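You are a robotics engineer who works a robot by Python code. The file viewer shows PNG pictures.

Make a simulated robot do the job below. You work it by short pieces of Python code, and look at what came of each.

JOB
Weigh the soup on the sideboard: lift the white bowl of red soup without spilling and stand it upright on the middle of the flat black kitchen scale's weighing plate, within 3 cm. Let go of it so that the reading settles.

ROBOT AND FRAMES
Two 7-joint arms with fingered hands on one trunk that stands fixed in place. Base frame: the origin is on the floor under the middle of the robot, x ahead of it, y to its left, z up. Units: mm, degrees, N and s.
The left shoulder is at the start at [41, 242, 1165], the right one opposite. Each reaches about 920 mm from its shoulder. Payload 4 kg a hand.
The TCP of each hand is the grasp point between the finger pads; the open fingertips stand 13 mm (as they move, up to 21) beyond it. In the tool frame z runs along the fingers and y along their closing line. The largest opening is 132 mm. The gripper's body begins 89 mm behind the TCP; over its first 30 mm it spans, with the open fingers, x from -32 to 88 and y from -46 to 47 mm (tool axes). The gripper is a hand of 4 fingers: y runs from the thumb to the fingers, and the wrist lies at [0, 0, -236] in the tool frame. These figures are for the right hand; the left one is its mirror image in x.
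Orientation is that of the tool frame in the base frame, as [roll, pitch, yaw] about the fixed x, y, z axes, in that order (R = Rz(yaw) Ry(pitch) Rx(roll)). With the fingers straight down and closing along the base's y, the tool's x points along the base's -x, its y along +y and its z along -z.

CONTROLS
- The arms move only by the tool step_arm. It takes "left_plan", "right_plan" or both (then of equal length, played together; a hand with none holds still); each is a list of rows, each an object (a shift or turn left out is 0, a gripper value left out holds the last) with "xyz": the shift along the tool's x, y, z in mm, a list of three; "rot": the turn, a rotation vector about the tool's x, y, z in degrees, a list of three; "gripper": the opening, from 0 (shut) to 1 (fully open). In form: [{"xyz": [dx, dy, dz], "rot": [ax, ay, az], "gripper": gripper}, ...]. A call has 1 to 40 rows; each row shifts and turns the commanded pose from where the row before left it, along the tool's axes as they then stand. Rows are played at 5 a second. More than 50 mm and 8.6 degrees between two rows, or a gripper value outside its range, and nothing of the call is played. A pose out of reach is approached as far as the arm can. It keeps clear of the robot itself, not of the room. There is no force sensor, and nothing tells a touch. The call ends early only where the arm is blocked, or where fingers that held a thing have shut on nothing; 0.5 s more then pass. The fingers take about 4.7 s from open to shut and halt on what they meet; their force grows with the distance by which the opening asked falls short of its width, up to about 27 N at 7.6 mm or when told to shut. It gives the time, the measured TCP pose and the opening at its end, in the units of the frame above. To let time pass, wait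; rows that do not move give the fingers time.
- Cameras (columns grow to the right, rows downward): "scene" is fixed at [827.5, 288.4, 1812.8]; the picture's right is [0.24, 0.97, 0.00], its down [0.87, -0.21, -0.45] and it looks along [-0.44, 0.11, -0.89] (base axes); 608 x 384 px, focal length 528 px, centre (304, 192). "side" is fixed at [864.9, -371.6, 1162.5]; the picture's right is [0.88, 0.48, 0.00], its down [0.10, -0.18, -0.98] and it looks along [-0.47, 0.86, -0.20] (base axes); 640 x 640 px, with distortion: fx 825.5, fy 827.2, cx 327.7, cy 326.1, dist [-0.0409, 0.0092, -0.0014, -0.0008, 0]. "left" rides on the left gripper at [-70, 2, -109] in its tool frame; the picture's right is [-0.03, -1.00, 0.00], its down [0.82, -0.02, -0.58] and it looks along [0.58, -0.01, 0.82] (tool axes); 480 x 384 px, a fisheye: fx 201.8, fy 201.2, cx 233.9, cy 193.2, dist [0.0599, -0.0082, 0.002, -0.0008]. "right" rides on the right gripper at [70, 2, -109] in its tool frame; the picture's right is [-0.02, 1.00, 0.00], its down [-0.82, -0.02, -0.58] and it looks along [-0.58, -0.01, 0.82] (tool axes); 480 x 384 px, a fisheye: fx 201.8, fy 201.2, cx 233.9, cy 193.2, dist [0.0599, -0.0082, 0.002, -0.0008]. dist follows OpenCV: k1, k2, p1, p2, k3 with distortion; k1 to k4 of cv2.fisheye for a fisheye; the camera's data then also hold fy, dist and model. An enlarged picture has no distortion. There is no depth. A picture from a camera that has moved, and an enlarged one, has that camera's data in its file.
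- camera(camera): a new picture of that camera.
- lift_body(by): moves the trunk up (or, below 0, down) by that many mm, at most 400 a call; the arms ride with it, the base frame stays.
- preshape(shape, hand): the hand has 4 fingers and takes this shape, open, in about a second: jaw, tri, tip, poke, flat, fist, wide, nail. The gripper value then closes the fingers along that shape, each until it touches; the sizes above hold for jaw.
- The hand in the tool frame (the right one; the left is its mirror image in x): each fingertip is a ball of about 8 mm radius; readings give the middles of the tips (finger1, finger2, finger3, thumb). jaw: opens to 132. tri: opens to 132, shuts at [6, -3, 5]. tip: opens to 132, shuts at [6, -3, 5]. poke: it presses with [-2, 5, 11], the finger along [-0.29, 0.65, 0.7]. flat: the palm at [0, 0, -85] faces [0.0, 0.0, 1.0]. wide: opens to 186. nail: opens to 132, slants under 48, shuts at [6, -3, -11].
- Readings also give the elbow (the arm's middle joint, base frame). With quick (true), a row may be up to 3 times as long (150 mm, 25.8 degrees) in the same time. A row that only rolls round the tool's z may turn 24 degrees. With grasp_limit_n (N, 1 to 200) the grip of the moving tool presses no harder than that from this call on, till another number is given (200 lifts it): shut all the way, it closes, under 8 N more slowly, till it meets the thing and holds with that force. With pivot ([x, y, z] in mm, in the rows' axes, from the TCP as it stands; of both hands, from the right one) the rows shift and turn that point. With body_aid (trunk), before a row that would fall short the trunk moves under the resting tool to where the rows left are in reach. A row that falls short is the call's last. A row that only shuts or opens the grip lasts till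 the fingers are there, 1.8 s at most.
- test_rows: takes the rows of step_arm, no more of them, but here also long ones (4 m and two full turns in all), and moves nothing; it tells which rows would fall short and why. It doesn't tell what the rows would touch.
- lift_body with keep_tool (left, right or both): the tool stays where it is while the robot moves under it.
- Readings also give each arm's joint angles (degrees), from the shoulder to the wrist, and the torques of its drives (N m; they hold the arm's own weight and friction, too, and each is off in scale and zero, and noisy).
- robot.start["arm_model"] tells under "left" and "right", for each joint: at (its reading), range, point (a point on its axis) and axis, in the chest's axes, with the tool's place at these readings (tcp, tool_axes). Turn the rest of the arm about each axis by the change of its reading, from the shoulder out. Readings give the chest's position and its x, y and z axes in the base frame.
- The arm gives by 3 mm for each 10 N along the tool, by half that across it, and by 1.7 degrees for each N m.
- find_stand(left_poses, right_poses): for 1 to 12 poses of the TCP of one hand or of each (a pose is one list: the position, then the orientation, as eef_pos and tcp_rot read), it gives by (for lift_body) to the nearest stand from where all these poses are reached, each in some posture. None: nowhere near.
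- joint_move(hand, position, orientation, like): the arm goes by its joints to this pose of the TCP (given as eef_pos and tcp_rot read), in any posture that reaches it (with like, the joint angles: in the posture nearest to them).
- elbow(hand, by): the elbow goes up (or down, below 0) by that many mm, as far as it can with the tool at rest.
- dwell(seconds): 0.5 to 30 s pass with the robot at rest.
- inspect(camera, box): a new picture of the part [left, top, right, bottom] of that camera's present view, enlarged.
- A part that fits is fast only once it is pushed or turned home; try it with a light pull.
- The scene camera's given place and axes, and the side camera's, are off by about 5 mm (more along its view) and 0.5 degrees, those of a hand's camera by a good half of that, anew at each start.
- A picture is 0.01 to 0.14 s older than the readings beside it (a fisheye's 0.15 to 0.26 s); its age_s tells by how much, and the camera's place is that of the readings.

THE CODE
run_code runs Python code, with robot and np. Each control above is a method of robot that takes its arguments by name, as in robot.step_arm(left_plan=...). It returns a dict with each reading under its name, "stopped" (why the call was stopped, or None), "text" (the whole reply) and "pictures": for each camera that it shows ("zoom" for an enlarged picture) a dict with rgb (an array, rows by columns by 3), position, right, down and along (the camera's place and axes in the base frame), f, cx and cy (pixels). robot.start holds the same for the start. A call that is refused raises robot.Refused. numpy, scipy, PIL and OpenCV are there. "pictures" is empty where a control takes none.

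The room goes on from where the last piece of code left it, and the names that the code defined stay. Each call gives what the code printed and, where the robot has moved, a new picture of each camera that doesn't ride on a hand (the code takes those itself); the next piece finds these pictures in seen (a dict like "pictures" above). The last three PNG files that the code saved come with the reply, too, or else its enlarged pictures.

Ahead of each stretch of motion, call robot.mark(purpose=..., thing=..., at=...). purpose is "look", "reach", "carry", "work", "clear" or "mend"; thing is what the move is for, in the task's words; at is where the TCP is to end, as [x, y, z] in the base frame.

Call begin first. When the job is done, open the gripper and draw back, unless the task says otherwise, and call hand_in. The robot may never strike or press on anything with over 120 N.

Request:
begin()

```text
The code runs in /workdir/runs/start0.
t: 0.0
left_eef_pos: [362.8, 455.9, 1061.8]
left_tcp_rot: [179.9, 0.0, -179.9]
left_gripper_width: 132.1
left_shape: jaw
left_fingertips: [[-17.1, 73.5, 4.9], [17.6, 73.8, 4.7], [18.1, -73.4, 5.0], [-16.6, -74.0, 4.6]]
left_joint angles: [59.3, 83.6, -28.3, 117.2, -80.7, 115.3, -56.3]
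left_joint torques: [8.36, 8.04, 6.54, -0.49, -0.04, 0.03, 0.01]
left_elbow: [99.0, 591.1, 1154.8]
right_eef_pos: [543.6, 6.5, 1075.2]
right_tcp_rot: [180.0, 0.0, -180.0]
right_gripper_width: 131.7
right_shape: jaw
right_fingertips: [[18.4, 74.4, 5.2], [-17.9, 73.7, 5.1], [-17.9, -74.2, 5.4], [17.7, -74.2, 4.7]]
right_joint angles: [94.4, 6.2, -63.7, 74.3, 82.2, -115.2, -23.8]
right_joint torques: [19.31, -0.5, 6.52, 0.99, 0.01, -0.15, 0.1]
right_elbow: [394.1, -250.5, 1179.6]
trunk travel left (down, up): [-392.0, 363.0]
chest position: [21.7, -0.2, 1165.2]
chest axes: [[0.9968, 0.0002, -0.0803], [-0.0002, 1.0, -0.0001], [0.0803, 0.0001, 0.9968]]
at 0 s; pictures: scene, side
```

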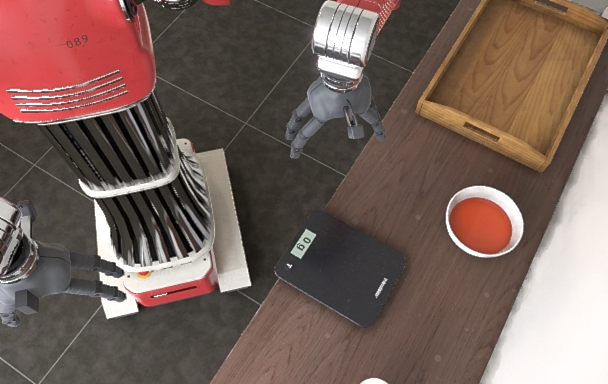

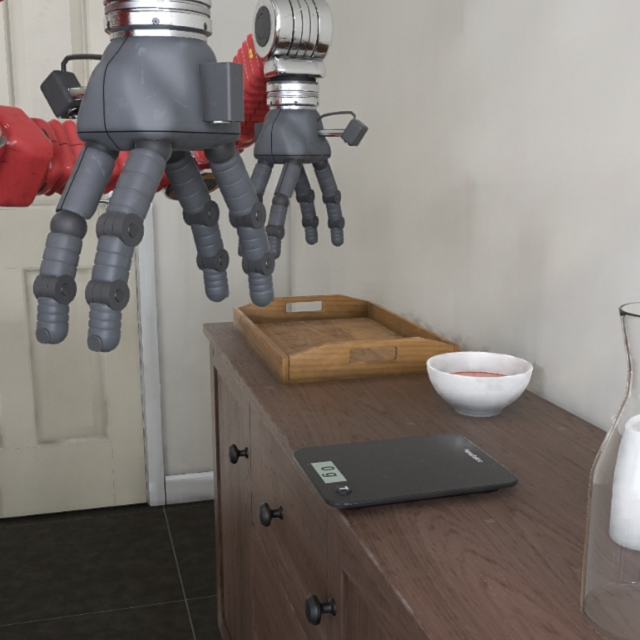

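```python
import numpy as np, cv2, json
from PIL import Image
print(robot.start.keys())
for k,v in robot.start['pictures'].items():
    print(k,{a:b for a,b in v.items() if a!='rgb'})
print(robot.start['arm_model'])
z1=robot.inspect(camera='scene',box=[430,170,540,270])
z2=robot.inspect(camera='side',box=[410,320,550,440])
z3=robot.inspect(camera='scene',box=[260,195,420,340])
for i,z in enumerate([z1,z2,z3]):
    p=z['pictures']['zoom']; print({a:b for a,b in p.items() if a!='rgb'},p['rgb'].shape)
    Image.fromarray(p['rgb']).save(f'z{i}.png')
```

```text
dict_keys(['stopped', 'text', 't', 'left_eef_pos', 'left_tcp_rot', 'left_gripper_width', 'left_shape', 'left_fingertips', 'left_joint angles', 'left_joint torques', 'left_elbow', 'right_eef_pos', 'right_tcp_rot', 'right_gripper_width', 'right_shape', 'right_fingertips', 'right_joint angles', 'right_joint torques', 'right_elbow', 'trunk travel left (down, up)', 'chest position', 'chest axes', 'pictures', 'arm_model'])
scene {'position': array([ 827.5,  288.4, 1812.8]), 'right': array([0.2366, 0.9716, 0.    ]), 'down': array([ 0.868 , -0.2114, -0.4493]), 'along': array([-0.4365,  0.1063, -0.8934]), 'f': 527.5, 'cx': 304.0, 'cy': 192.0, 'age_s': 0.025}
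right {'position': array([ 476.5,    7.6, 1184.5]), 'right': array([2.370e-02, 9.997e-01, 1.000e-04]), 'down': array([ 0.8173, -0.0195,  0.5759]), 'along': array([ 0.5757, -0.0135, -0.8175]), 'f': 201.8, 'cx': 233.9, 'cy': 193.2, 'fy': 201.2, 'dist': array([ 0.0599, -0.0082,  0.002 , -0.0008]), 'model': 'fisheye', 'age_s': 0.21}
left {'position': array([ 432. ,  457.6, 1169.8]), 'right': array([ 2.370e-02, -9.998e-01,  7.000e-04]), 'down': array([-0.8156, -0.0189,  0.5783]), 'along': array([-0.5781, -0.0142, -0.8158]), 'f': 201.8, 'cx': 233.9, 'cy': 193.2, 'fy': 201.2, 'dist': array([ 0.0599, -0.0082,  0.002 , -0.0008]), 'model': 'fisheye', 'age_s': 0.254}
side {'position': array([ 864.9, -371.6, 1162.5]), 'right': array([0.8791, 0.4766, 0.    ]), 'down': array([ 0.0961, -0.1773, -0.9795]), 'along': array([-0.4669,  0.861 , -0.2017]), 'f': 825.5, 'cx': 327.7, 'cy': 326.1, 'fy': 827.2, 'dist': array([-0.0409,  0.0092, -0.0014, -0.0008,  0.    ]), 'model': 'radial', 'age_s': 0.049}
{'left': {'at': [59.28, 83.58, -28.29, 117.22, -80.66, 115.27, -56.29], 'range': [[-66.0, 170.0], [-23.0, 147.0], [-147.0, 147.0], [2.0, 144.0], [-164.0, 164.0], [-115.0, 115.0], [-172.0, 172.0]], 'point': [[18.9, 170.3, 1.5], [18.9, 242.3, 1.5], [29.1, 347.7, -4.6], [79.3, 592.1, -2.7], [168.7, 566.2, 53.7], [327.6, 454.8, 161.6], [332.0, 454.8, 106.7]], 'axis': [[0.0, -1.0, -0.0001], [0.5102, -0.0001, 0.8601], [-0.0962, -0.9937, 0.057], [0.5108, -0.0984, -0.8541], [-0.7157, 0.5017, -0.4858], [0.5528, 0.8321, 0.0448], [-0.0804, -0.0002, 0.9968]], 'slides': [False, False, False, False, False, False, False], 'tcp': [346.6, 454.9, -74.0], 'tool_axes': [[-0.9968, -0.0004, -0.0804], [-0.0004, 1.0, 0.0002], [0.0804, 0.0002, -0.9968]]}, 'right': {'at': [94.36, 6.23, -63.67, 74.27, 82.15, -115.2, -23.79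], 'range': [[-66.0, 170.0], [-23.0, 147.0], [-147.0, 147.0], [2.0, 144.0], [-164.0, 164.0], [-115.0, 115.0], [-172.0, 172.0]], 'point': [[18.9, -170.5, 1.4], [18.9, -242.5, 1.4], [124.1, -254.0, 9.5], [371.3, -253.4, 42.3], [434.6, -177.6, 88.2], [507.7, 6.2, 188.9], [512.1, 6.2, 134.1]], 'axis': [[0.0, -1.0, -0.0001], [0.0769, 0.0001, -0.997], [0.9911, -0.1086, 0.0765], [-0.117, -0.441, 0.8898], [0.3292, 0.8281, 0.4537], [0.9122, -0.403, 0.0737], [0.0805, -0.0001, -0.9968]], 'slides': [False, False, False, False, False, False, False], 'tcp': [526.7, 6.2, -46.6], 'tool_axes': [[-0.9968, -0.0003, -0.0805], [-0.0003, 1.0, -0.0001], [0.0805, -0.0001, -0.9968]]}}
{'position': array([ 827.5,  288.4, 1812.8]), 'right': array([0.2366, 0.9716, 0.    ]), 'down': array([ 0.868 , -0.2114, -0.4493]), 'along': array([-0.4365,  0.1063, -0.8934]), 'f': 2025.7, 'cx': -391.0, 'cy': 84.5, 'age_s': 0.025} (384, 608, 3)
{'position': array([ 864.9, -371.6, 1162.5]), 'right': array([0.8791, 0.4766, 0.    ]), 'down': array([ 0.0961, -0.1773, -0.9795]), 'along': array([-0.4669,  0.861 , -0.2017]), 'f': 3747.2, 'cx': -374.0, 'cy': 74.3, 'age_s': 0.049} (640, 640, 3)
{'position': array([ 827.5,  288.4, 1812.8]), 'right': array([0.2366, 0.9716, 0.    ]), 'down': array([ 0.868 , -0.2114, -0.4493]), 'along': array([-0.4365,  0.1063, -0.8934]), 'f': 1397.0, 'cx': 208.7, 'cy': -7.9, 'age_s': 0.025} (384, 608, 3)
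at 0 s; pictures: z0.png, z1.png, z2.png
```

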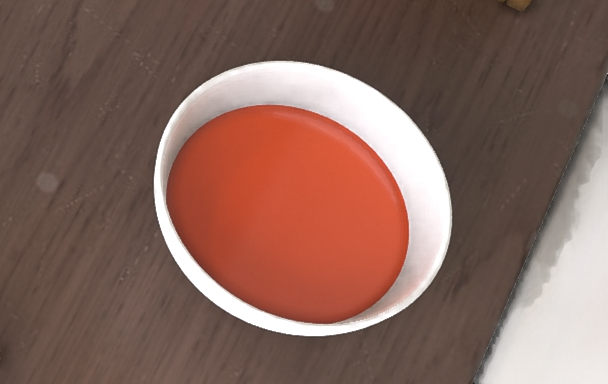

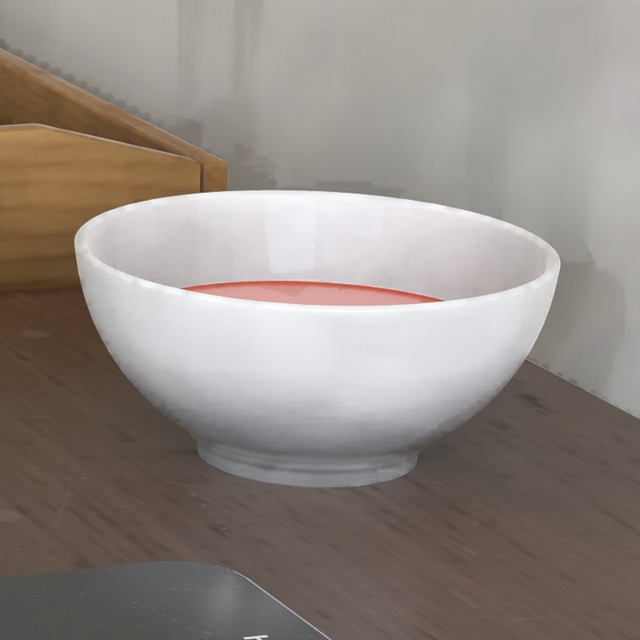

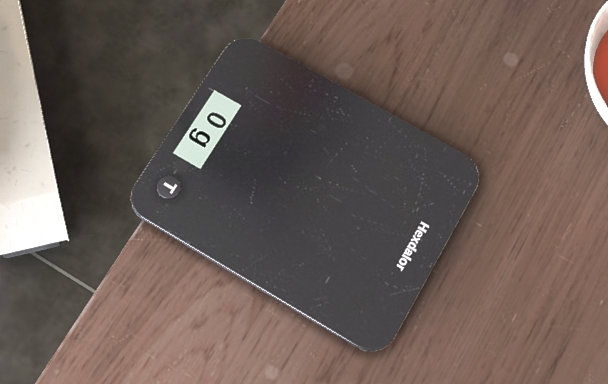

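```python
z4=robot.inspect(camera='side',box=[280,380,530,560])
p=z4['pictures']['zoom']; print({a:b for a,b in p.items() if a!='rgb'})
Image.fromarray(p['rgb']).save('z3.png')
for k in ['left','right']:
    Image.fromarray(robot.start['pictures'][k]['rgb']).resize((960,768),Image.LANCZOS).save(k+'.png')
```

```text
{'position': array([ 864.9, -371.6, 1162.5]), 'right': array([0.8791, 0.4766, 0.    ]), 'down': array([ 0.0961, -0.1773, -0.9795]), 'along': array([-0.4669,  0.861 , -0.2017]), 'f': 2099.6, 'cx': 121.7, 'cy': -47.7, 'age_s': 0.049}
at 0 s; pictures: z3.png, left.png, right.png
```

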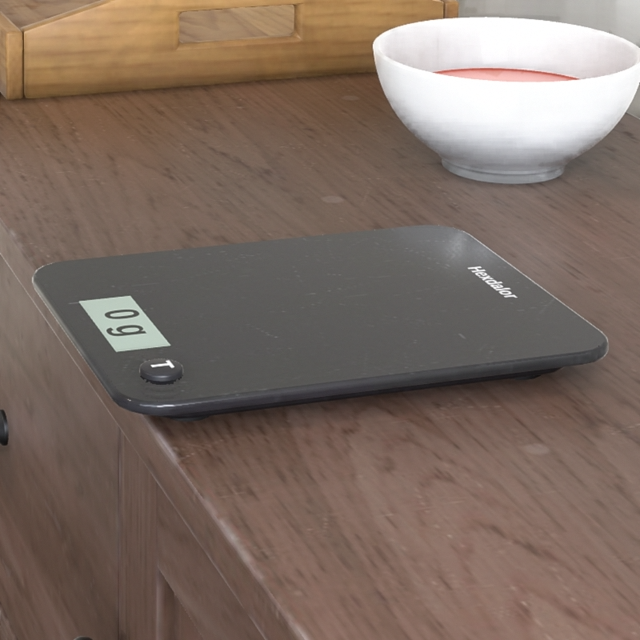

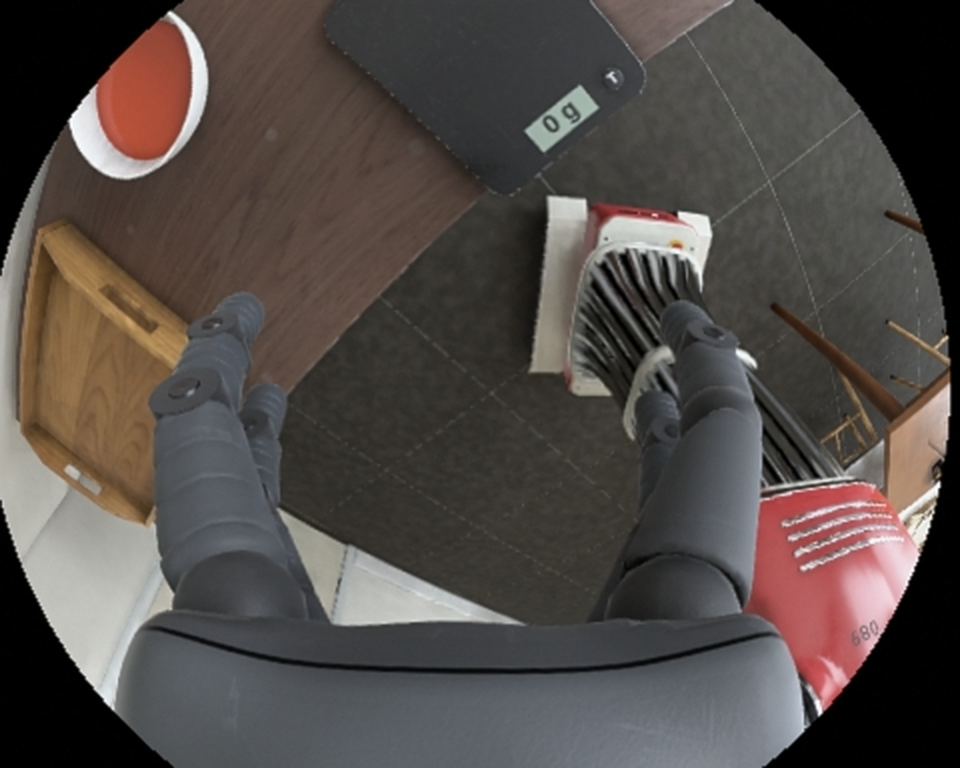

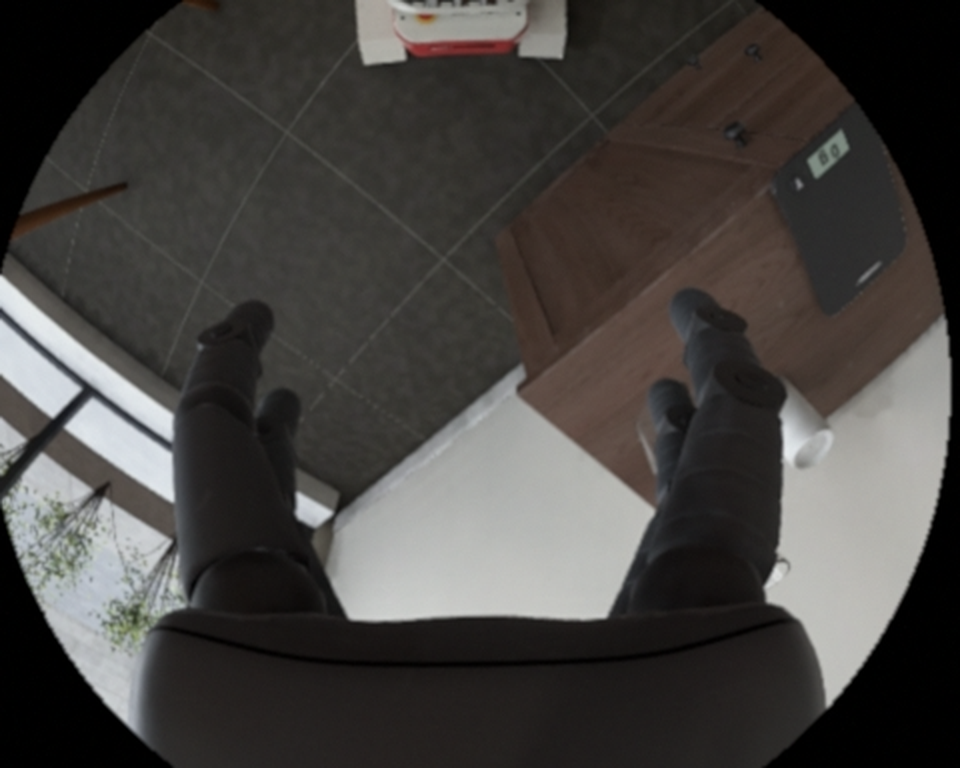

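```python
from scipy.optimize import least_squares
from scipy.spatial.transform import Rotation as Rot
np.set_printoptions(precision=1,suppress=True)
def ray(p,u,v):
    fy=p.get('fy',p['f'])
    K=np.array([[p['f'],0,p['cx']],[0,fy,p['cy']],[0,0,1.]])
    if p.get('model')=='fisheye':
        x,y=cv2.fisheye.undistortPoints(np.array([[[u,v]]],float),K,np.array(p['dist'],float))[0,0]
    elif p.get('model')=='radial':
        x,y=cv2.undistortPoints(np.array([[[u,v]]],float),K,np.array(p['dist'],float))[0,0]
    else:
        x,y=(u-p['cx'])/p['f'],(v-p['cy'])/fy
    d=x*np.array(p['right'])+y*np.array(p['down'])+np.array(p['along'])
    return np.array(p['position'],float),d/np.linalg.norm(d)
def proj(p,X):
    X=np.atleast_2d(np.array(X,float))
    d=X-np.array(p['position'])
    c=np.stack([d@np.array(p['right']),d@np.array(p['down']),d@np.array(p['along'])],1)
    fy=p.get('fy',p['f'])
    K=np.array([[p['f'],0,p['cx']],[0,fy,p['cy']],[0,0,1.]])
    if p.get('model')=='fisheye':
        return cv2.fisheye.projectPoints(c[None],np.zeros(3),np.zeros(3),K,np.array(p['dist'],float))[0][0]
    if p.get('model')=='radial':
        return cv2.projectPoints(c,np.zeros(3),np.zeros(3),K,np.array(p['dist'],float))[0][:,0]
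    return np.stack([c[:,0]/c[:,2]*p['f']+p['cx'],c[:,1]/c[:,2]*fy+p['cy']],1)
def tri(obs):
    A=np.zeros((3,3));b=np.zeros(3);rs=[]
    for p,u,v in obs:
        o,d=ray(p,u,v);M=np.eye(3)-np.outer(d,d);A+=M;b+=M@o;rs.append((o,M))
    X=np.linalg.solve(A,b)
    return X,[round(float(np.linalg.norm(M@(X-o))),1) for o,M in rs]
def onz(p,u,v,z):
    o,d=ray(p,u,v);return o+d*(z-o[2])/d[2]
SB=z1['pictures']['zoom'];DB=z2['pictures']['zoom'];SS=z3['pictures']['zoom'];DS=z4['pictures']['zoom']
L0=robot.start['pictures']['left'];R0=robot.start['pictures']['right']
for a,b,c in [((213,89),(78,301),(543,153)),((241,105),(131,295),(525,131)),((201,169),(171,346),(580,85)),((173,153),(115,351),(599,106))]:
    print(tri([(SS,*a),(DS,*b)]),tri([(SS,*a),(DS,*b),(L0,c[0]/2,c[1]/2)]))
# rim edge
im=SB['rgb'].astype(int)
m=((im.min(2)>150)|((im[...,0]>150)&(im[...,0]-im[...,2]>60))).astype(np.uint8)
m=cv2.morphologyEx(m,cv2.MORPH_CLOSE,np.ones((5,5),np.uint8))
cs,_=cv2.findContours(m,cv2.RETR_EXTERNAL,cv2.CHAIN_APPROX_NONE)
for c in cs:
    if cv2.contourArea(c)>5000: print(cv2.contourArea(c),cv2.fitEllipse(c))
for n,p in [('a',SB),('b',DB)]:
    Image.fromarray(p['rgb']).resize((p['rgb'].shape[1]*2,p['rgb'].shape[0]*2),Image.LANCZOS).save(n+'.png')
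```

```text
(array([428. , 390.1, 825. ]), [1.8, 1.8]) (array([423.1, 394.2, 820.8]), [4.4, 4.1, 4.7])
(array([445.5, 407.5, 825. ]), [1.5, 1.5]) (array([440.6, 410.9, 821.1]), [3.8, 4.3, 5.0])
(array([487.3, 365.9, 823.9]), [1.0, 1.0]) (array([482.7, 369. , 819.6]), [3.6, 4.1, 4.9])
(array([470.3, 348.4, 824.6]), [0.9, 0.9]) (array([466.3, 351.6, 820.7]), [3.6, 3.2, 3.9])
16708.5 ((561.7259521484375, 301.2868957519531), (105.58277130126953, 320.72283935546875), 14.390413284301758)
63877.5 ((300.8464660644531, 198.66310119628906), (265.5810852050781, 306.2304992675781), 117.42542266845703)
at 0 s; pictures: a.png, b.png
```

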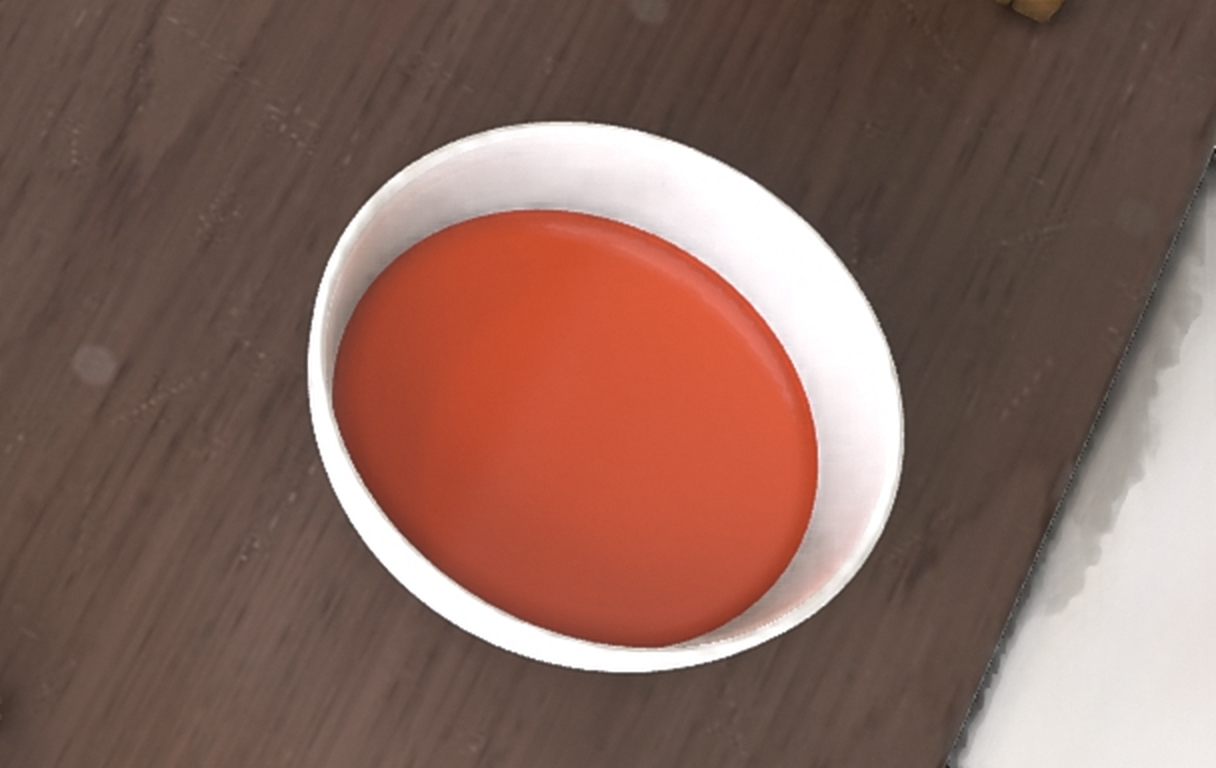

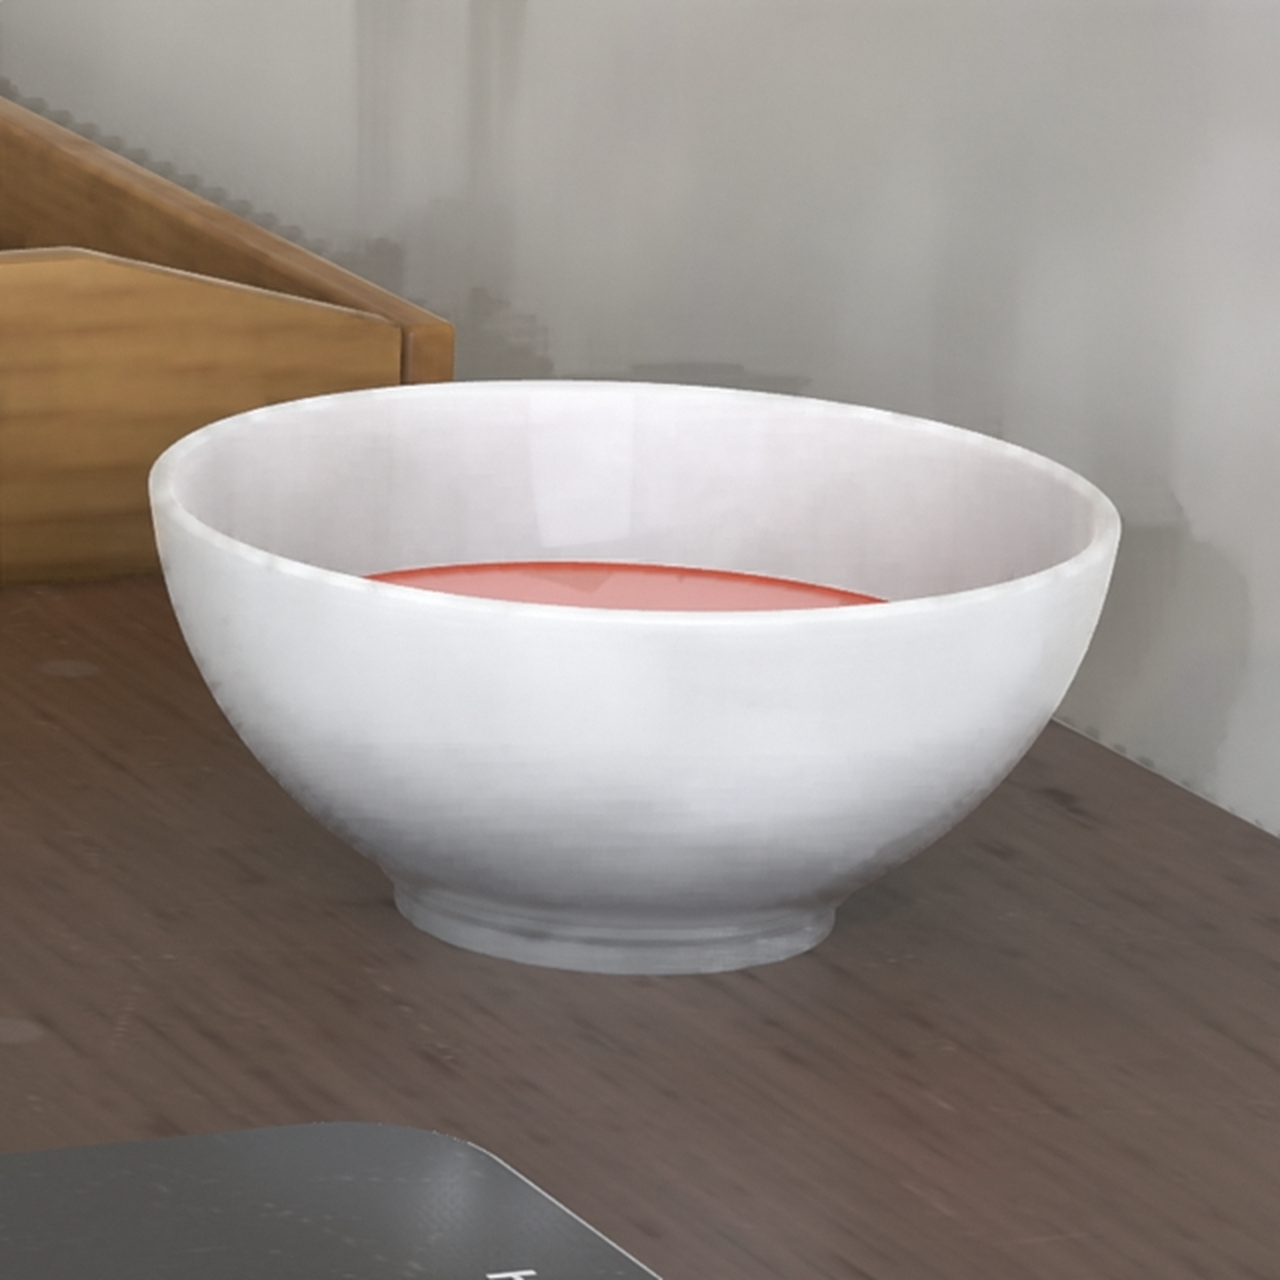

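```python
rimS=np.array([(560,121),(680,143),(790,210),(870,305),(904,430),(880,533),(820,608),(440,152),(360,213),(325,285),(322,380),(362,488),(440,577),(540,632),(650,655)])/2
rimD=np.array([(149,485),(200,430),(320,396),(560,379),(800,396),(1000,441),(1090,485),(1121,525),(1080,570),(900,612),(700,623),(500,612),(300,577),(190,535)])/2
def cres(c,sets):
    r=[]
    for p,pts in sets:
        for u,v in pts:
            th=np.linspace(0,2*np.pi,1440)
            P=proj(p,np.stack([c[0]+c[3]*np.cos(th),c[1]+c[3]*np.sin(th),c[2]+0*th],1))
            r.append(np.min(np.hypot(P[:,0]-u,P[:,1]-v))/p['f']*np.linalg.norm(c[:3]-p['position']))
    return np.array(r)
c0=tri([(SB,306,194),(DB,317,251)]);print(c0)
s=least_squares(cres,[*c0[0],70],args=([(SB,rimS),(DB,rimD)],),diff_step=1e-4);print('rim',s.x,s.fun);rim=s.x
soupS=np.array([(540,209),(660,238),(760,315),(818,460),(790,555),(720,625),(430,237),(360,305),(333,385)])/2
soupD=np.array([(365,577),(450,565),(560,561),(700,568),(800,583),(888,601)])/2
s=least_squares(cres,[*rim[:2],rim[2]-20,60],args=([(SB,soupS),(DB,soupD)],),diff_step=1e-4);print('soup',s.x,s.fun)
footD=np.array([(396,905),(430,937),(520,963),(640,974),(740,968),(810,948),(834,925)])/2
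s=least_squares(lambda q:cres(np.array([rim[0],rim[1],*q]),[(DB,footD)]),[rim[2]-60,30],diff_step=1e-4);print('foot',s.x,s.fun)
# profile
ax=np.array([rim[0],rim[1],0])
for u,v in [(149,490),(160,570),(185,650),(230,725),(290,795),(350,850),(392,882),(1121,530),(1108,600),(1078,680),(1030,750),(960,820),(890,872),(838,903)]:
    o,d=ray(DB,u/2,v/2);t=((ax-o)[:2]@d[:2])/(d[:2]@d[:2]);X=o+t*d;print(round(np.linalg.norm((X-ax)[:2]),1),round(X[2],1))
# scale outline
for z in [824]:
    for p,pts in [(SS,[(222,50),(133,188),(140,220),(360,349),(392,343),(478,185),(470,157),(260,41)]),(DS,[(35,285),(113,392),(160,404),(585,351),(604,333),(465,232),(420,225),(60,262)])]:
        Q=np.array([onz(p,u,v,z) for u,v in pts]);print(Q,Q.mean(0))
S0=robot.start['pictures']['scene'];D0=robot.start['pictures']['side']
print('wall',[onz(S0,u,v,808) for u,v in [(480,384),(553,212),(605,92)]])
print('front',[onz(S0,u,v,808) for u,v in [(211,384),(325,208),(460,0)]])
print('tray',[onz(S0,u,v,808) for u,v in [(417,113),(541,172)]],tri([(S0,545,163),(DB,453/2,323/2)]))
```

```text
(array([512.8, 728.2, 872.8]), [1.0, 1.0])
rim [510.9 728.1 873.7  73.6] [1.  0.2 1.1 1.  1.1 1.2 0.3 0.5 1.4 0.8 0.5 1.1 1.  1.5 1.2 1.3 0.4 0.4
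 0.9 1.  0.9 1.4 3.3 2.1 0.9 0.8 0.8 0.6 0.2]
soup [510.4 726.7 846.9  61.8] [0.3 0.1 0.  0.3 0.6 0.1 0.1 0.4 0.3 0.8 0.3 0.1 0.2 0.2 0.6]
foot [807.3  35.8] [2.4 0.4 0.2 0.4 0.7 0.8 0.8]
72.4 872.0
70.4 859.0
66.1 846.0
58.8 833.9
49.0 822.7
39.4 813.9
32.6 808.9
76.7 872.7
75.3 861.5
71.4 848.4
64.7 836.6
54.6 824.4
44.4 815.1
36.6 809.5
[[395.7 404.2 824. ]
 [488.8 313.2 824. ]
 [514.  313.  824. ]
 [642.  442.9 824. ]
 [643.3 465.9 824. ]
 [547.  562.  824. ]
 [524.7 563.3 824. ]
 [395.2 434.8 824. ]] [518.8 437.4 824. ]
[[402.1 399.7 824. ]
 [490.1 312.3 824. ]
 [511.8 310.9 824. ]
 [642.6 442.6 824. ]
 [644.  465.8 824. ]
 [548.6 561.1 824. ]
 [525.8 560.5 824. ]
 [397.  431.  824. ]] [520.2 435.5 824. ]
wall [array([787.9, 624.5, 808. ]), array([505.3, 903. , 808. ]), array([ 248.1, 1159.6,  808. ])]
front [array([673.2, 153.5, 808. ]), array([383.5, 441.9, 808. ]), array([-112. ,  936.2,  808. ])]
tray [array([200.1, 709.4, 808. ]), array([411.2, 920. , 808. ])] (array([416.9, 908.1, 855.3]), [3.9, 3.9])
at 0 s; pictures: none, as the robot has not moved
```

```python
def Rof(rpy): return Rot.from_euler('xyz',rpy,degrees=True)
def Rgrasp(yaw,lean):
    # fingers down, turned by yaw about base z, wrist leaning back toward the tool's +x
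    return Rot.from_euler('z',yaw,degrees=True)*Rof([180,0,180])*Rot.from_euler('y',-lean,degrees=True)
def rows_from(p0,R0_,poses,grips=None):
    rows=[];p=np.array(p0,float);R=R0_
    for i,(q,Q) in enumerate(poses):
        r={'xyz':[float(a) for a in R.inv().apply(np.array(q)-p)],'rot':[float(a) for a in (R.inv()*Q).as_rotvec(degrees=True)]}
        if grips is not None and grips[i] is not None: r['gripper']=float(grips[i])
        rows.append(r);p=np.array(q,float);R=Q
    return rows
p0=np.array(robot.start['left_eef_pos']);Rs=Rof(robot.start['left_tcp_rot'])
for lean in [0,8,12,16,20]:
    Q=Rgrasp(45,lean);print('lean',lean,'z axis',np.round(Q.apply([0,0,1])*100))
    poses=[([511,728,930],Q),([511,728,862],Q),([511,728,910],Q),([525,442,910],Q),([525,442,878],Q)]
    print(robot.test_rows(left_plan=rows_from(p0,Rs,poses))['text'])
    print(robot.find_stand(left_poses=[[*map(float,q),*map(float,Q.as_euler('xyz',degrees=True))] for q,Q in poses])['text'])
```

```text
lean 0 z axis [  -0.    0. -100.]
every row is in reach
left fingertips at the last pose, as now bent (base frame): [[484.0, 506.0, 874.0], [458.0, 480.0, 875.0], [563.0, 375.0, 875.0], [588.0, 401.0, 875.0]]
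by: None
lean 8 z axis [ 10.  10. -99.]
every row is in reach
left fingertips at the last pose, as now bent (base frame): [[484.0, 506.0, 877.0], [459.0, 481.0, 872.0], [563.0, 376.0, 872.0], [589.0, 401.0, 877.0]]
by: -100.0
lean 12 z axis [ 15.  15. -98.]
every row is in reach
left fingertips at the last pose, as now bent (base frame): [[484.0, 506.0, 878.0], [459.0, 481.0, 871.0], [564.0, 376.0, 871.0], [589.0, 401.0, 879.0]]
by: -100.0
lean 16 z axis [ 19.  19. -96.]
every row is in reach
left fingertips at the last pose, as now bent (base frame): [[484.0, 506.0, 880.0], [460.0, 482.0, 870.0], [564.0, 377.0, 870.0], [589.0, 401.0, 880.0]]
by: -100.0
lean 20 z axis [ 24.  24. -94.]
every row is in reach
left fingertips at the last pose, as now bent (base frame): [[484.0, 506.0, 881.0], [460.0, 482.0, 869.0], [565.0, 377.0, 869.0], [589.0, 401.0, 881.0]]
by: -100.0
at 0 s; pictures: scene, side
```

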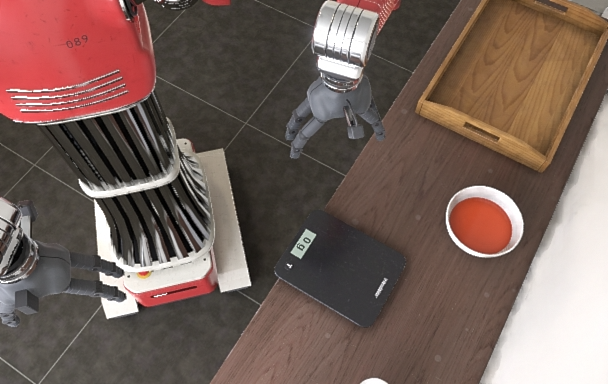

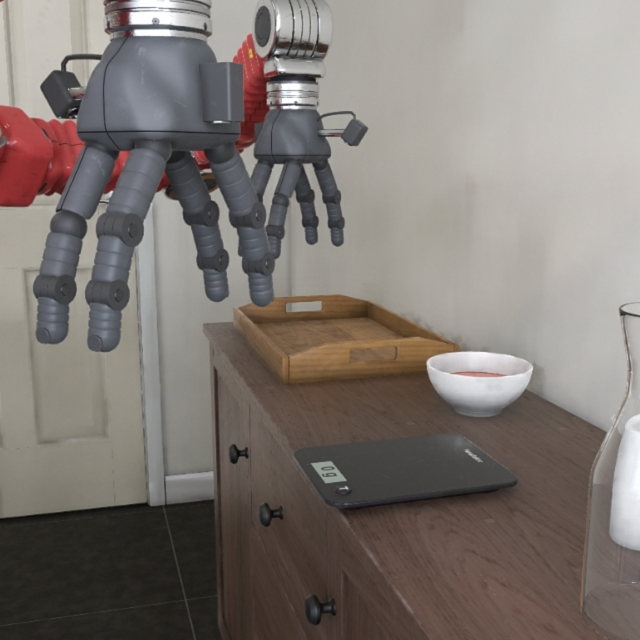

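```python
from scipy.spatial.transform import Slerp
Q=Rgrasp(45,11);zt=Q.apply([0,0,1])
rimc=np.array([510.,728.,873.])
hover=rimc+np.array([0,0,45.])+zt*0
def ease(t): return t*t*(3-2*t)
def bez(P,t):
    P=[np.array(a,float) for a in P]
    while len(P)>1: P=[a*(1-t)+b*t for a,b in zip(P[:-1],P[1:])]
    return P[0]
robot.mark(purpose='reach',thing='white bowl of red soup',at=[float(a) for a in hover])
r=robot.preshape(shape='wide',hand='left');print(r['text'])
p0=np.array(r['left_eef_pos']);Rs=Rof(r['left_tcp_rot'])
sl=Slerp([0,1],Rot.concatenate([Rs,Q]))
N=16
poses=[(bez([p0,[hover[0]-15,hover[1]-25,1020],hover],ease(i/N)),sl(ease(i/N))) for i in range(1,N+1)]
rows=rows_from(p0,Rs,poses)
print(max(np.linalg.norm(a['xyz']) for a in rows),max(np.linalg.norm(a['rot']) for a in rows))
t=robot.test_rows(left_plan=rows);print(t['text'])
if t['text'].startswith('every row'):
    r=robot.step_arm(left_plan=rows);print(r['text'])
    L1=robot.camera(camera='left')['pictures']['left']
    Image.fromarray(L1['rgb']).resize((960,768),Image.LANCZOS).save('left.png')
    D1=robot.inspect(camera='side',box=[360,190,600,430])['pictures']['zoom'];Image.fromarray(D1['rgb']).save('d.png')
```

```text
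t: 0.9
left_eef_pos: [362.7, 456.2, 1061.4]
left_tcp_rot: [179.9, -0.1, -179.9]
left_gripper_width: 186.0
left_shape: wide
left_fingertips: [[-18.0, 102.6, -11.4], [18.0, 102.3, -12.0], [17.4, -102.5, -11.9], [-17.9, -100.9, -13.9]]
left_joint angles: [59.2, 83.6, -28.3, 117.2, -80.7, 115.2, -56.4]
left_joint torques: [8.47, 8.54, 6.79, -0.29, -0.02, 0.03, 0.03]
left_elbow: [99.0, 591.1, 1154.8]
right_eef_pos: [543.5, 6.8, 1074.7]
right_tcp_rot: [180.0, -0.1, -180.0]
right_gripper_width: 131.7
right_shape: jaw
right_fingertips: [[18.4, 74.4, 5.2], [-17.9, 73.7, 5.1], [-17.9, -74.2, 5.4], [17.7, -74.2, 4.7]]
right_joint angles: [94.3, 6.2, -63.7, 74.2, 82.1, -115.2, -23.8]
right_joint torques: [19.26, -0.31, 6.48, 0.96, 0.0, -0.14, 0.16]
right_elbow: [394.1, -250.5, 1179.6]
trunk travel left (down, up): [-392.0, 363.0]
chest position: [21.7, -0.2, 1165.2]
chest axes: [[0.9968, 0.0002, -0.0803], [-0.0002, 1.0, -0.0001], [0.0803, 0.0001, 0.9968]]
37.00852937364624 4.3062285211994045
every row is in reach
left fingertips at the last pose, as now bent (base frame): [[448.0, 809.0, 935.0], [423.0, 784.0, 928.0], [567.0, 640.0, 928.0], [591.0, 665.0, 937.0]]
t: 5.2
left_eef_pos: [509.8, 726.7, 920.7]
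left_tcp_rot: [-179.7, 10.9, -134.9]
left_gripper_width: 186.0
left_shape: wide
left_fingertips: [[-17.3, 101.7, -12.8], [17.9, 102.8, -13.8], [18.5, -101.1, -13.0], [-17.9, -100.9, -13.9]]
left_joint angles: [60.5, 67.2, -34.5, 56.3, -118.3, 91.8, -65.1]
left_joint torques: [13.69, 9.74, 5.41, 3.04, -0.14, -0.06, -0.02]
left_elbow: [181.5, 560.2, 1097.8]
right_eef_pos: [543.3, 6.3, 1075.2]
right_tcp_rot: [180.0, -0.1, -180.0]
right_gripper_width: 131.7
right_shape: jaw
right_fingertips: [[18.4, 74.4, 5.2], [-17.9, 73.7, 5.1], [-17.9, -74.2, 5.4], [17.7, -74.2, 4.7]]
right_joint angles: [94.3, 6.3, -63.6, 74.3, 82.2, -115.3, -23.8]
right_joint torques: [19.03, -0.33, 6.54, 1.09, -0.03, -0.12, 0.14]
right_elbow: [394.1, -250.5, 1179.6]
left joints allow a turn about the tool's z of: [110.0, -250.0]
trunk travel left (down, up): [-392.0, 363.0]
chest position: [21.8, -0.1, 1165.2]
chest axes: [[0.9968, 0.0001, -0.0803], [-0.0001, 1.0, -0.0001], [0.0803, 0.0001, 0.9968]]
at 5 s; pictures: scene, side, left.png, d.png
```

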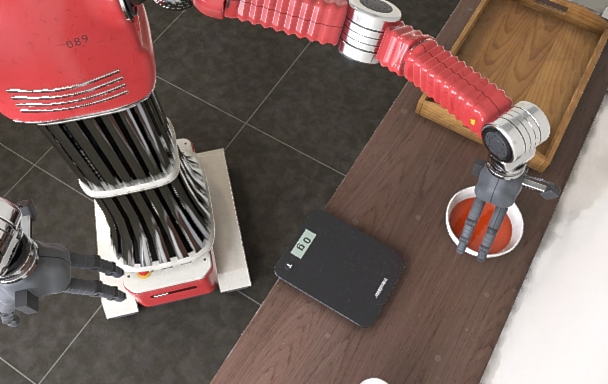

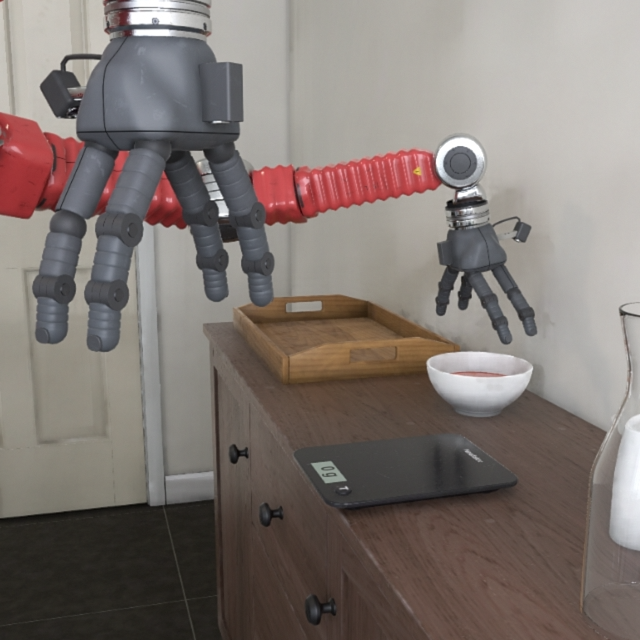

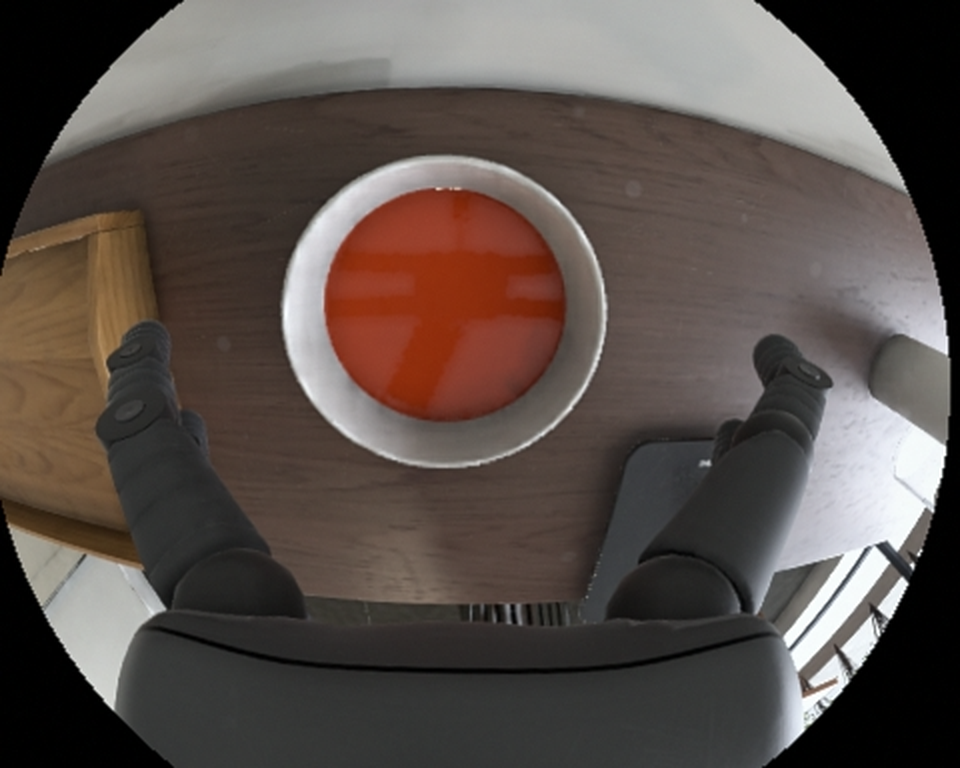

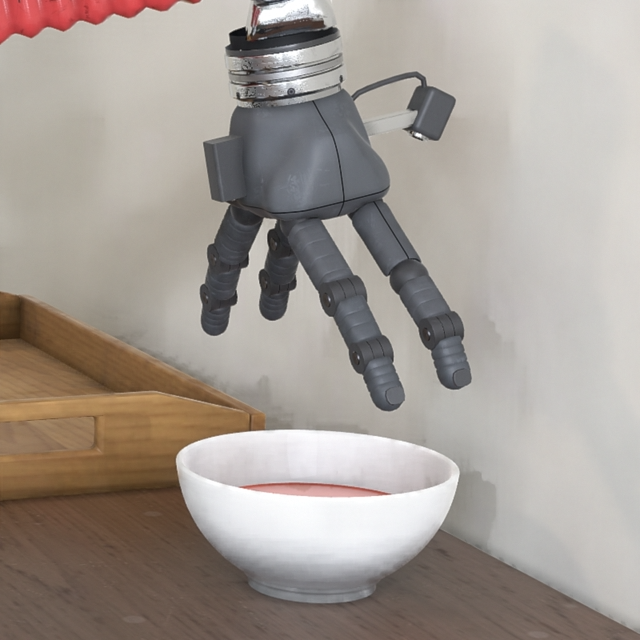

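```python
rimL=np.array([(440,154),(520,172),(580,226),(607,310),(588,382),(535,440),(445,468),(360,445),(303,388),(281,315),(300,238),(360,177)])/2-0.25
for z in [868,871,874,877]:
    P=np.array([onz(L1,u,v,z) for u,v in rimL])
    s=least_squares(lambda c:np.hypot(P[:,0]-c[0],P[:,1]-c[1])-c[2],[510,728,74]);print(z,s.x,np.abs(s.fun).max().round(1))
pc=np.array(r['left_eef_pos']);Rc=Rof(r['left_tcp_rot'])
tips=pc+Rc.apply(np.array(r['left_fingertips']))
print(tips);print(proj(D1,tips));print(proj(L1,tips)*2)
print('wall',[onz(L1,u/2,v/2,807) for u,v in [(250,108),(450,87),(650,110)]])
D2=robot.inspect(camera='side',box=[425,245,545,365])['pictures']['zoom'];im=D2['rgb'].copy()
for u,v in proj(D2,tips): cv2.circle(im,(int(u),int(v)),3,(255,0,0),-1)
Image.fromarray(im).save('d.png')
S2=robot.inspect(camera='scene',box=[430,160,570,270])['pictures']['zoom'];im=S2['rgb'].copy()
for u,v in proj(S2,tips): cv2.circle(im,(int(u),int(v)),2,(0,255,0),-1)
Image.fromarray(im).save('s.png')
# joints of the near fingers in the tool frame (planes x = -18-11)
def ontoolx(p,u,v,x):
    o,d=ray(p,u,v);o=Rc.inv().apply(o-pc);d=Rc.inv().apply(d);return o+d*(x-o[0])/d[0]
print(ontoolx(L1,128/2,411/2,-30),ontoolx(L1,128/2,350/2,-29),ontoolx(L1,148/2,342/2,-18),ontoolx(L1,812/2,373/2,-29),ontoolx(L1,775/2,357/2,-18))
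```

```text
868 [499.9 734.9  74.9] 0.7
871 [500.7 735.4  73.6] 0.7
874 [501.4 735.9  72.3] 0.7
877 [502.1 736.4  71. ] 0.6
[[448.1 808.9 936. ]
 [422.8 785.1 930.3]
 [566.7 640.7 930.5]
 [591.7 666.  938.3]]
[[255.7 314.2]
 [199.  326.8]
 [369.9 401.6]
 [436.  381.4]]
[[157.6 344.6]
 [189.4 429.4]
 [740.  438.5]
 [781.1 357.2]]
wall [array([502. , 901.4, 807. ]), array([586. , 820.8, 807. ]), array([665.3, 739.2, 807. ])]
[-30.   67.2 -61.2] [-29.   89.1 -36.1] [-18.  106.3 -12.1] [-29.  -85.  -40.8] [-18.  -97.7 -14.2]
at 5 s; pictures: d.png, s.png
```

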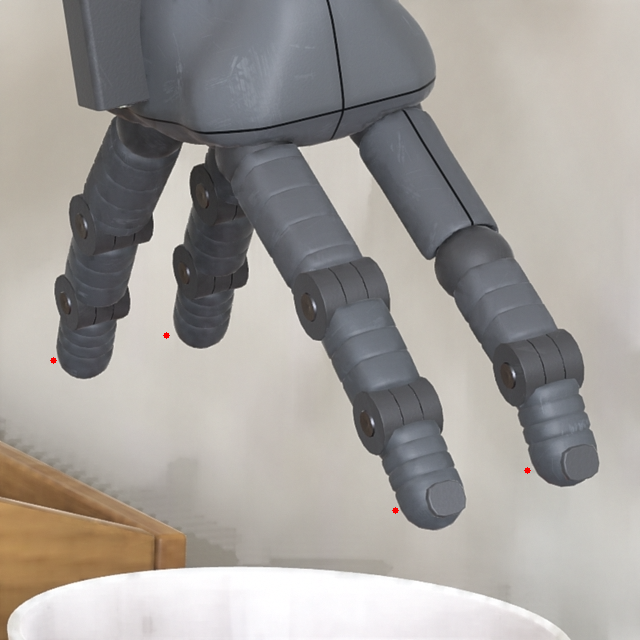

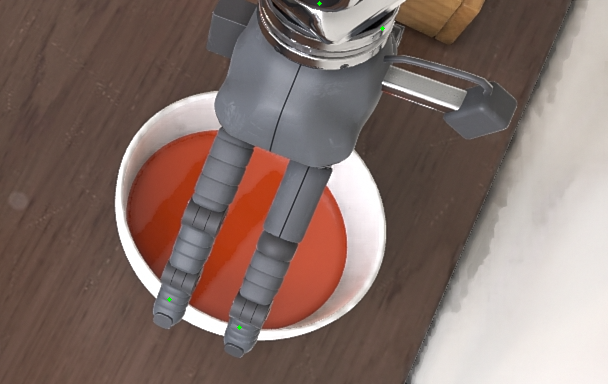

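```python
pL0=np.array(robot.start['left_eef_pos']);RL0=Rof(robot.start['left_tcp_rot'])
pR0=np.array(robot.start['right_eef_pos']);RR0=Rof(robot.start['right_tcp_rot'])
def otx(p,pc,Rc,u,v,x):
    o,d=ray(p,u,v);o=Rc.inv().apply(o-pc);d=Rc.inv().apply(d);return o+d*(x-o[0])/d[0]
print('jaw L',otx(L0,pL0,RL0,182/2,392/2,-30),otx(L0,pL0,RL0,212/2,324/2,-29),otx(L0,pL0,RL0,241/2,315/2,-18),otx(L0,pL0,RL0,706/2,331/2,-29),otx(L0,pL0,RL0,683/2,322/2,-18))
print('jaw R side',otx(D0,pR0,RR0,133,231,-30),otx(D0,pR0,RR0,119,295,-29),otx(D0,pR0,RR0,103,336,-18),'|',otx(D0,pR0,RR0,258,215,-30),otx(D0,pR0,RR0,268,264,-29),otx(D0,pR0,RR0,261,294,-18))
DR=robot.inspect(camera='side',box=[20,110,290,380])['pictures']['zoom'];Image.fromarray(DR['rgb']).save('d.png')
Lz=robot.inspect(camera='left',box=[30,140,130,240])['pictures']['zoom'];Image.fromarray(Lz['rgb']).save('l1.png')
Lz2=robot.inspect(camera='left',box=[340,145,440,245])['pictures']['zoom'];Image.fromarray(Lz2['rgb']).save('l2.png')
for p in [Lz,Lz2]: print({a:b for a,b in p.items() if a!='rgb'})
```

```text
jaw L [-30.   53.9 -56. ] [-29.   65.  -25.9] [-18.   74.2   2.5] [-29.  -59.6 -25.2] [-18.  -70.4   3. ]
jaw R side [-30.  -51.5 -49.5] [-29.  -63.1 -17.8] [-18.  -64.8   4.5] | [-30.   65.9 -50.4] [-29.   78.5 -17.6] [-18.   86.3   4.4]
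{'position': array([ 541.8,  764.1, 1040.8]), 'right': array([ 0.7, -0.7,  0. ]), 'down': array([-0.6, -0.7,  0.4]), 'along': array([-0.3, -0.3, -0.9]), 'f': 518.1, 'cx': 767.9, 'cy': 252.6, 'age_s': 0.232}
{'position': array([ 541.8,  764.1, 1040.8]), 'right': array([ 0.7, -0.7,  0. ]), 'down': array([-0.6, -0.7,  0.4]), 'along': array([-0.3, -0.3, -0.9]), 'f': 509.8, 'cx': -290.7, 'cy': 232.8, 'age_s': 0.232}
at 5 s; pictures: d.png, l1.png, l2.png
```

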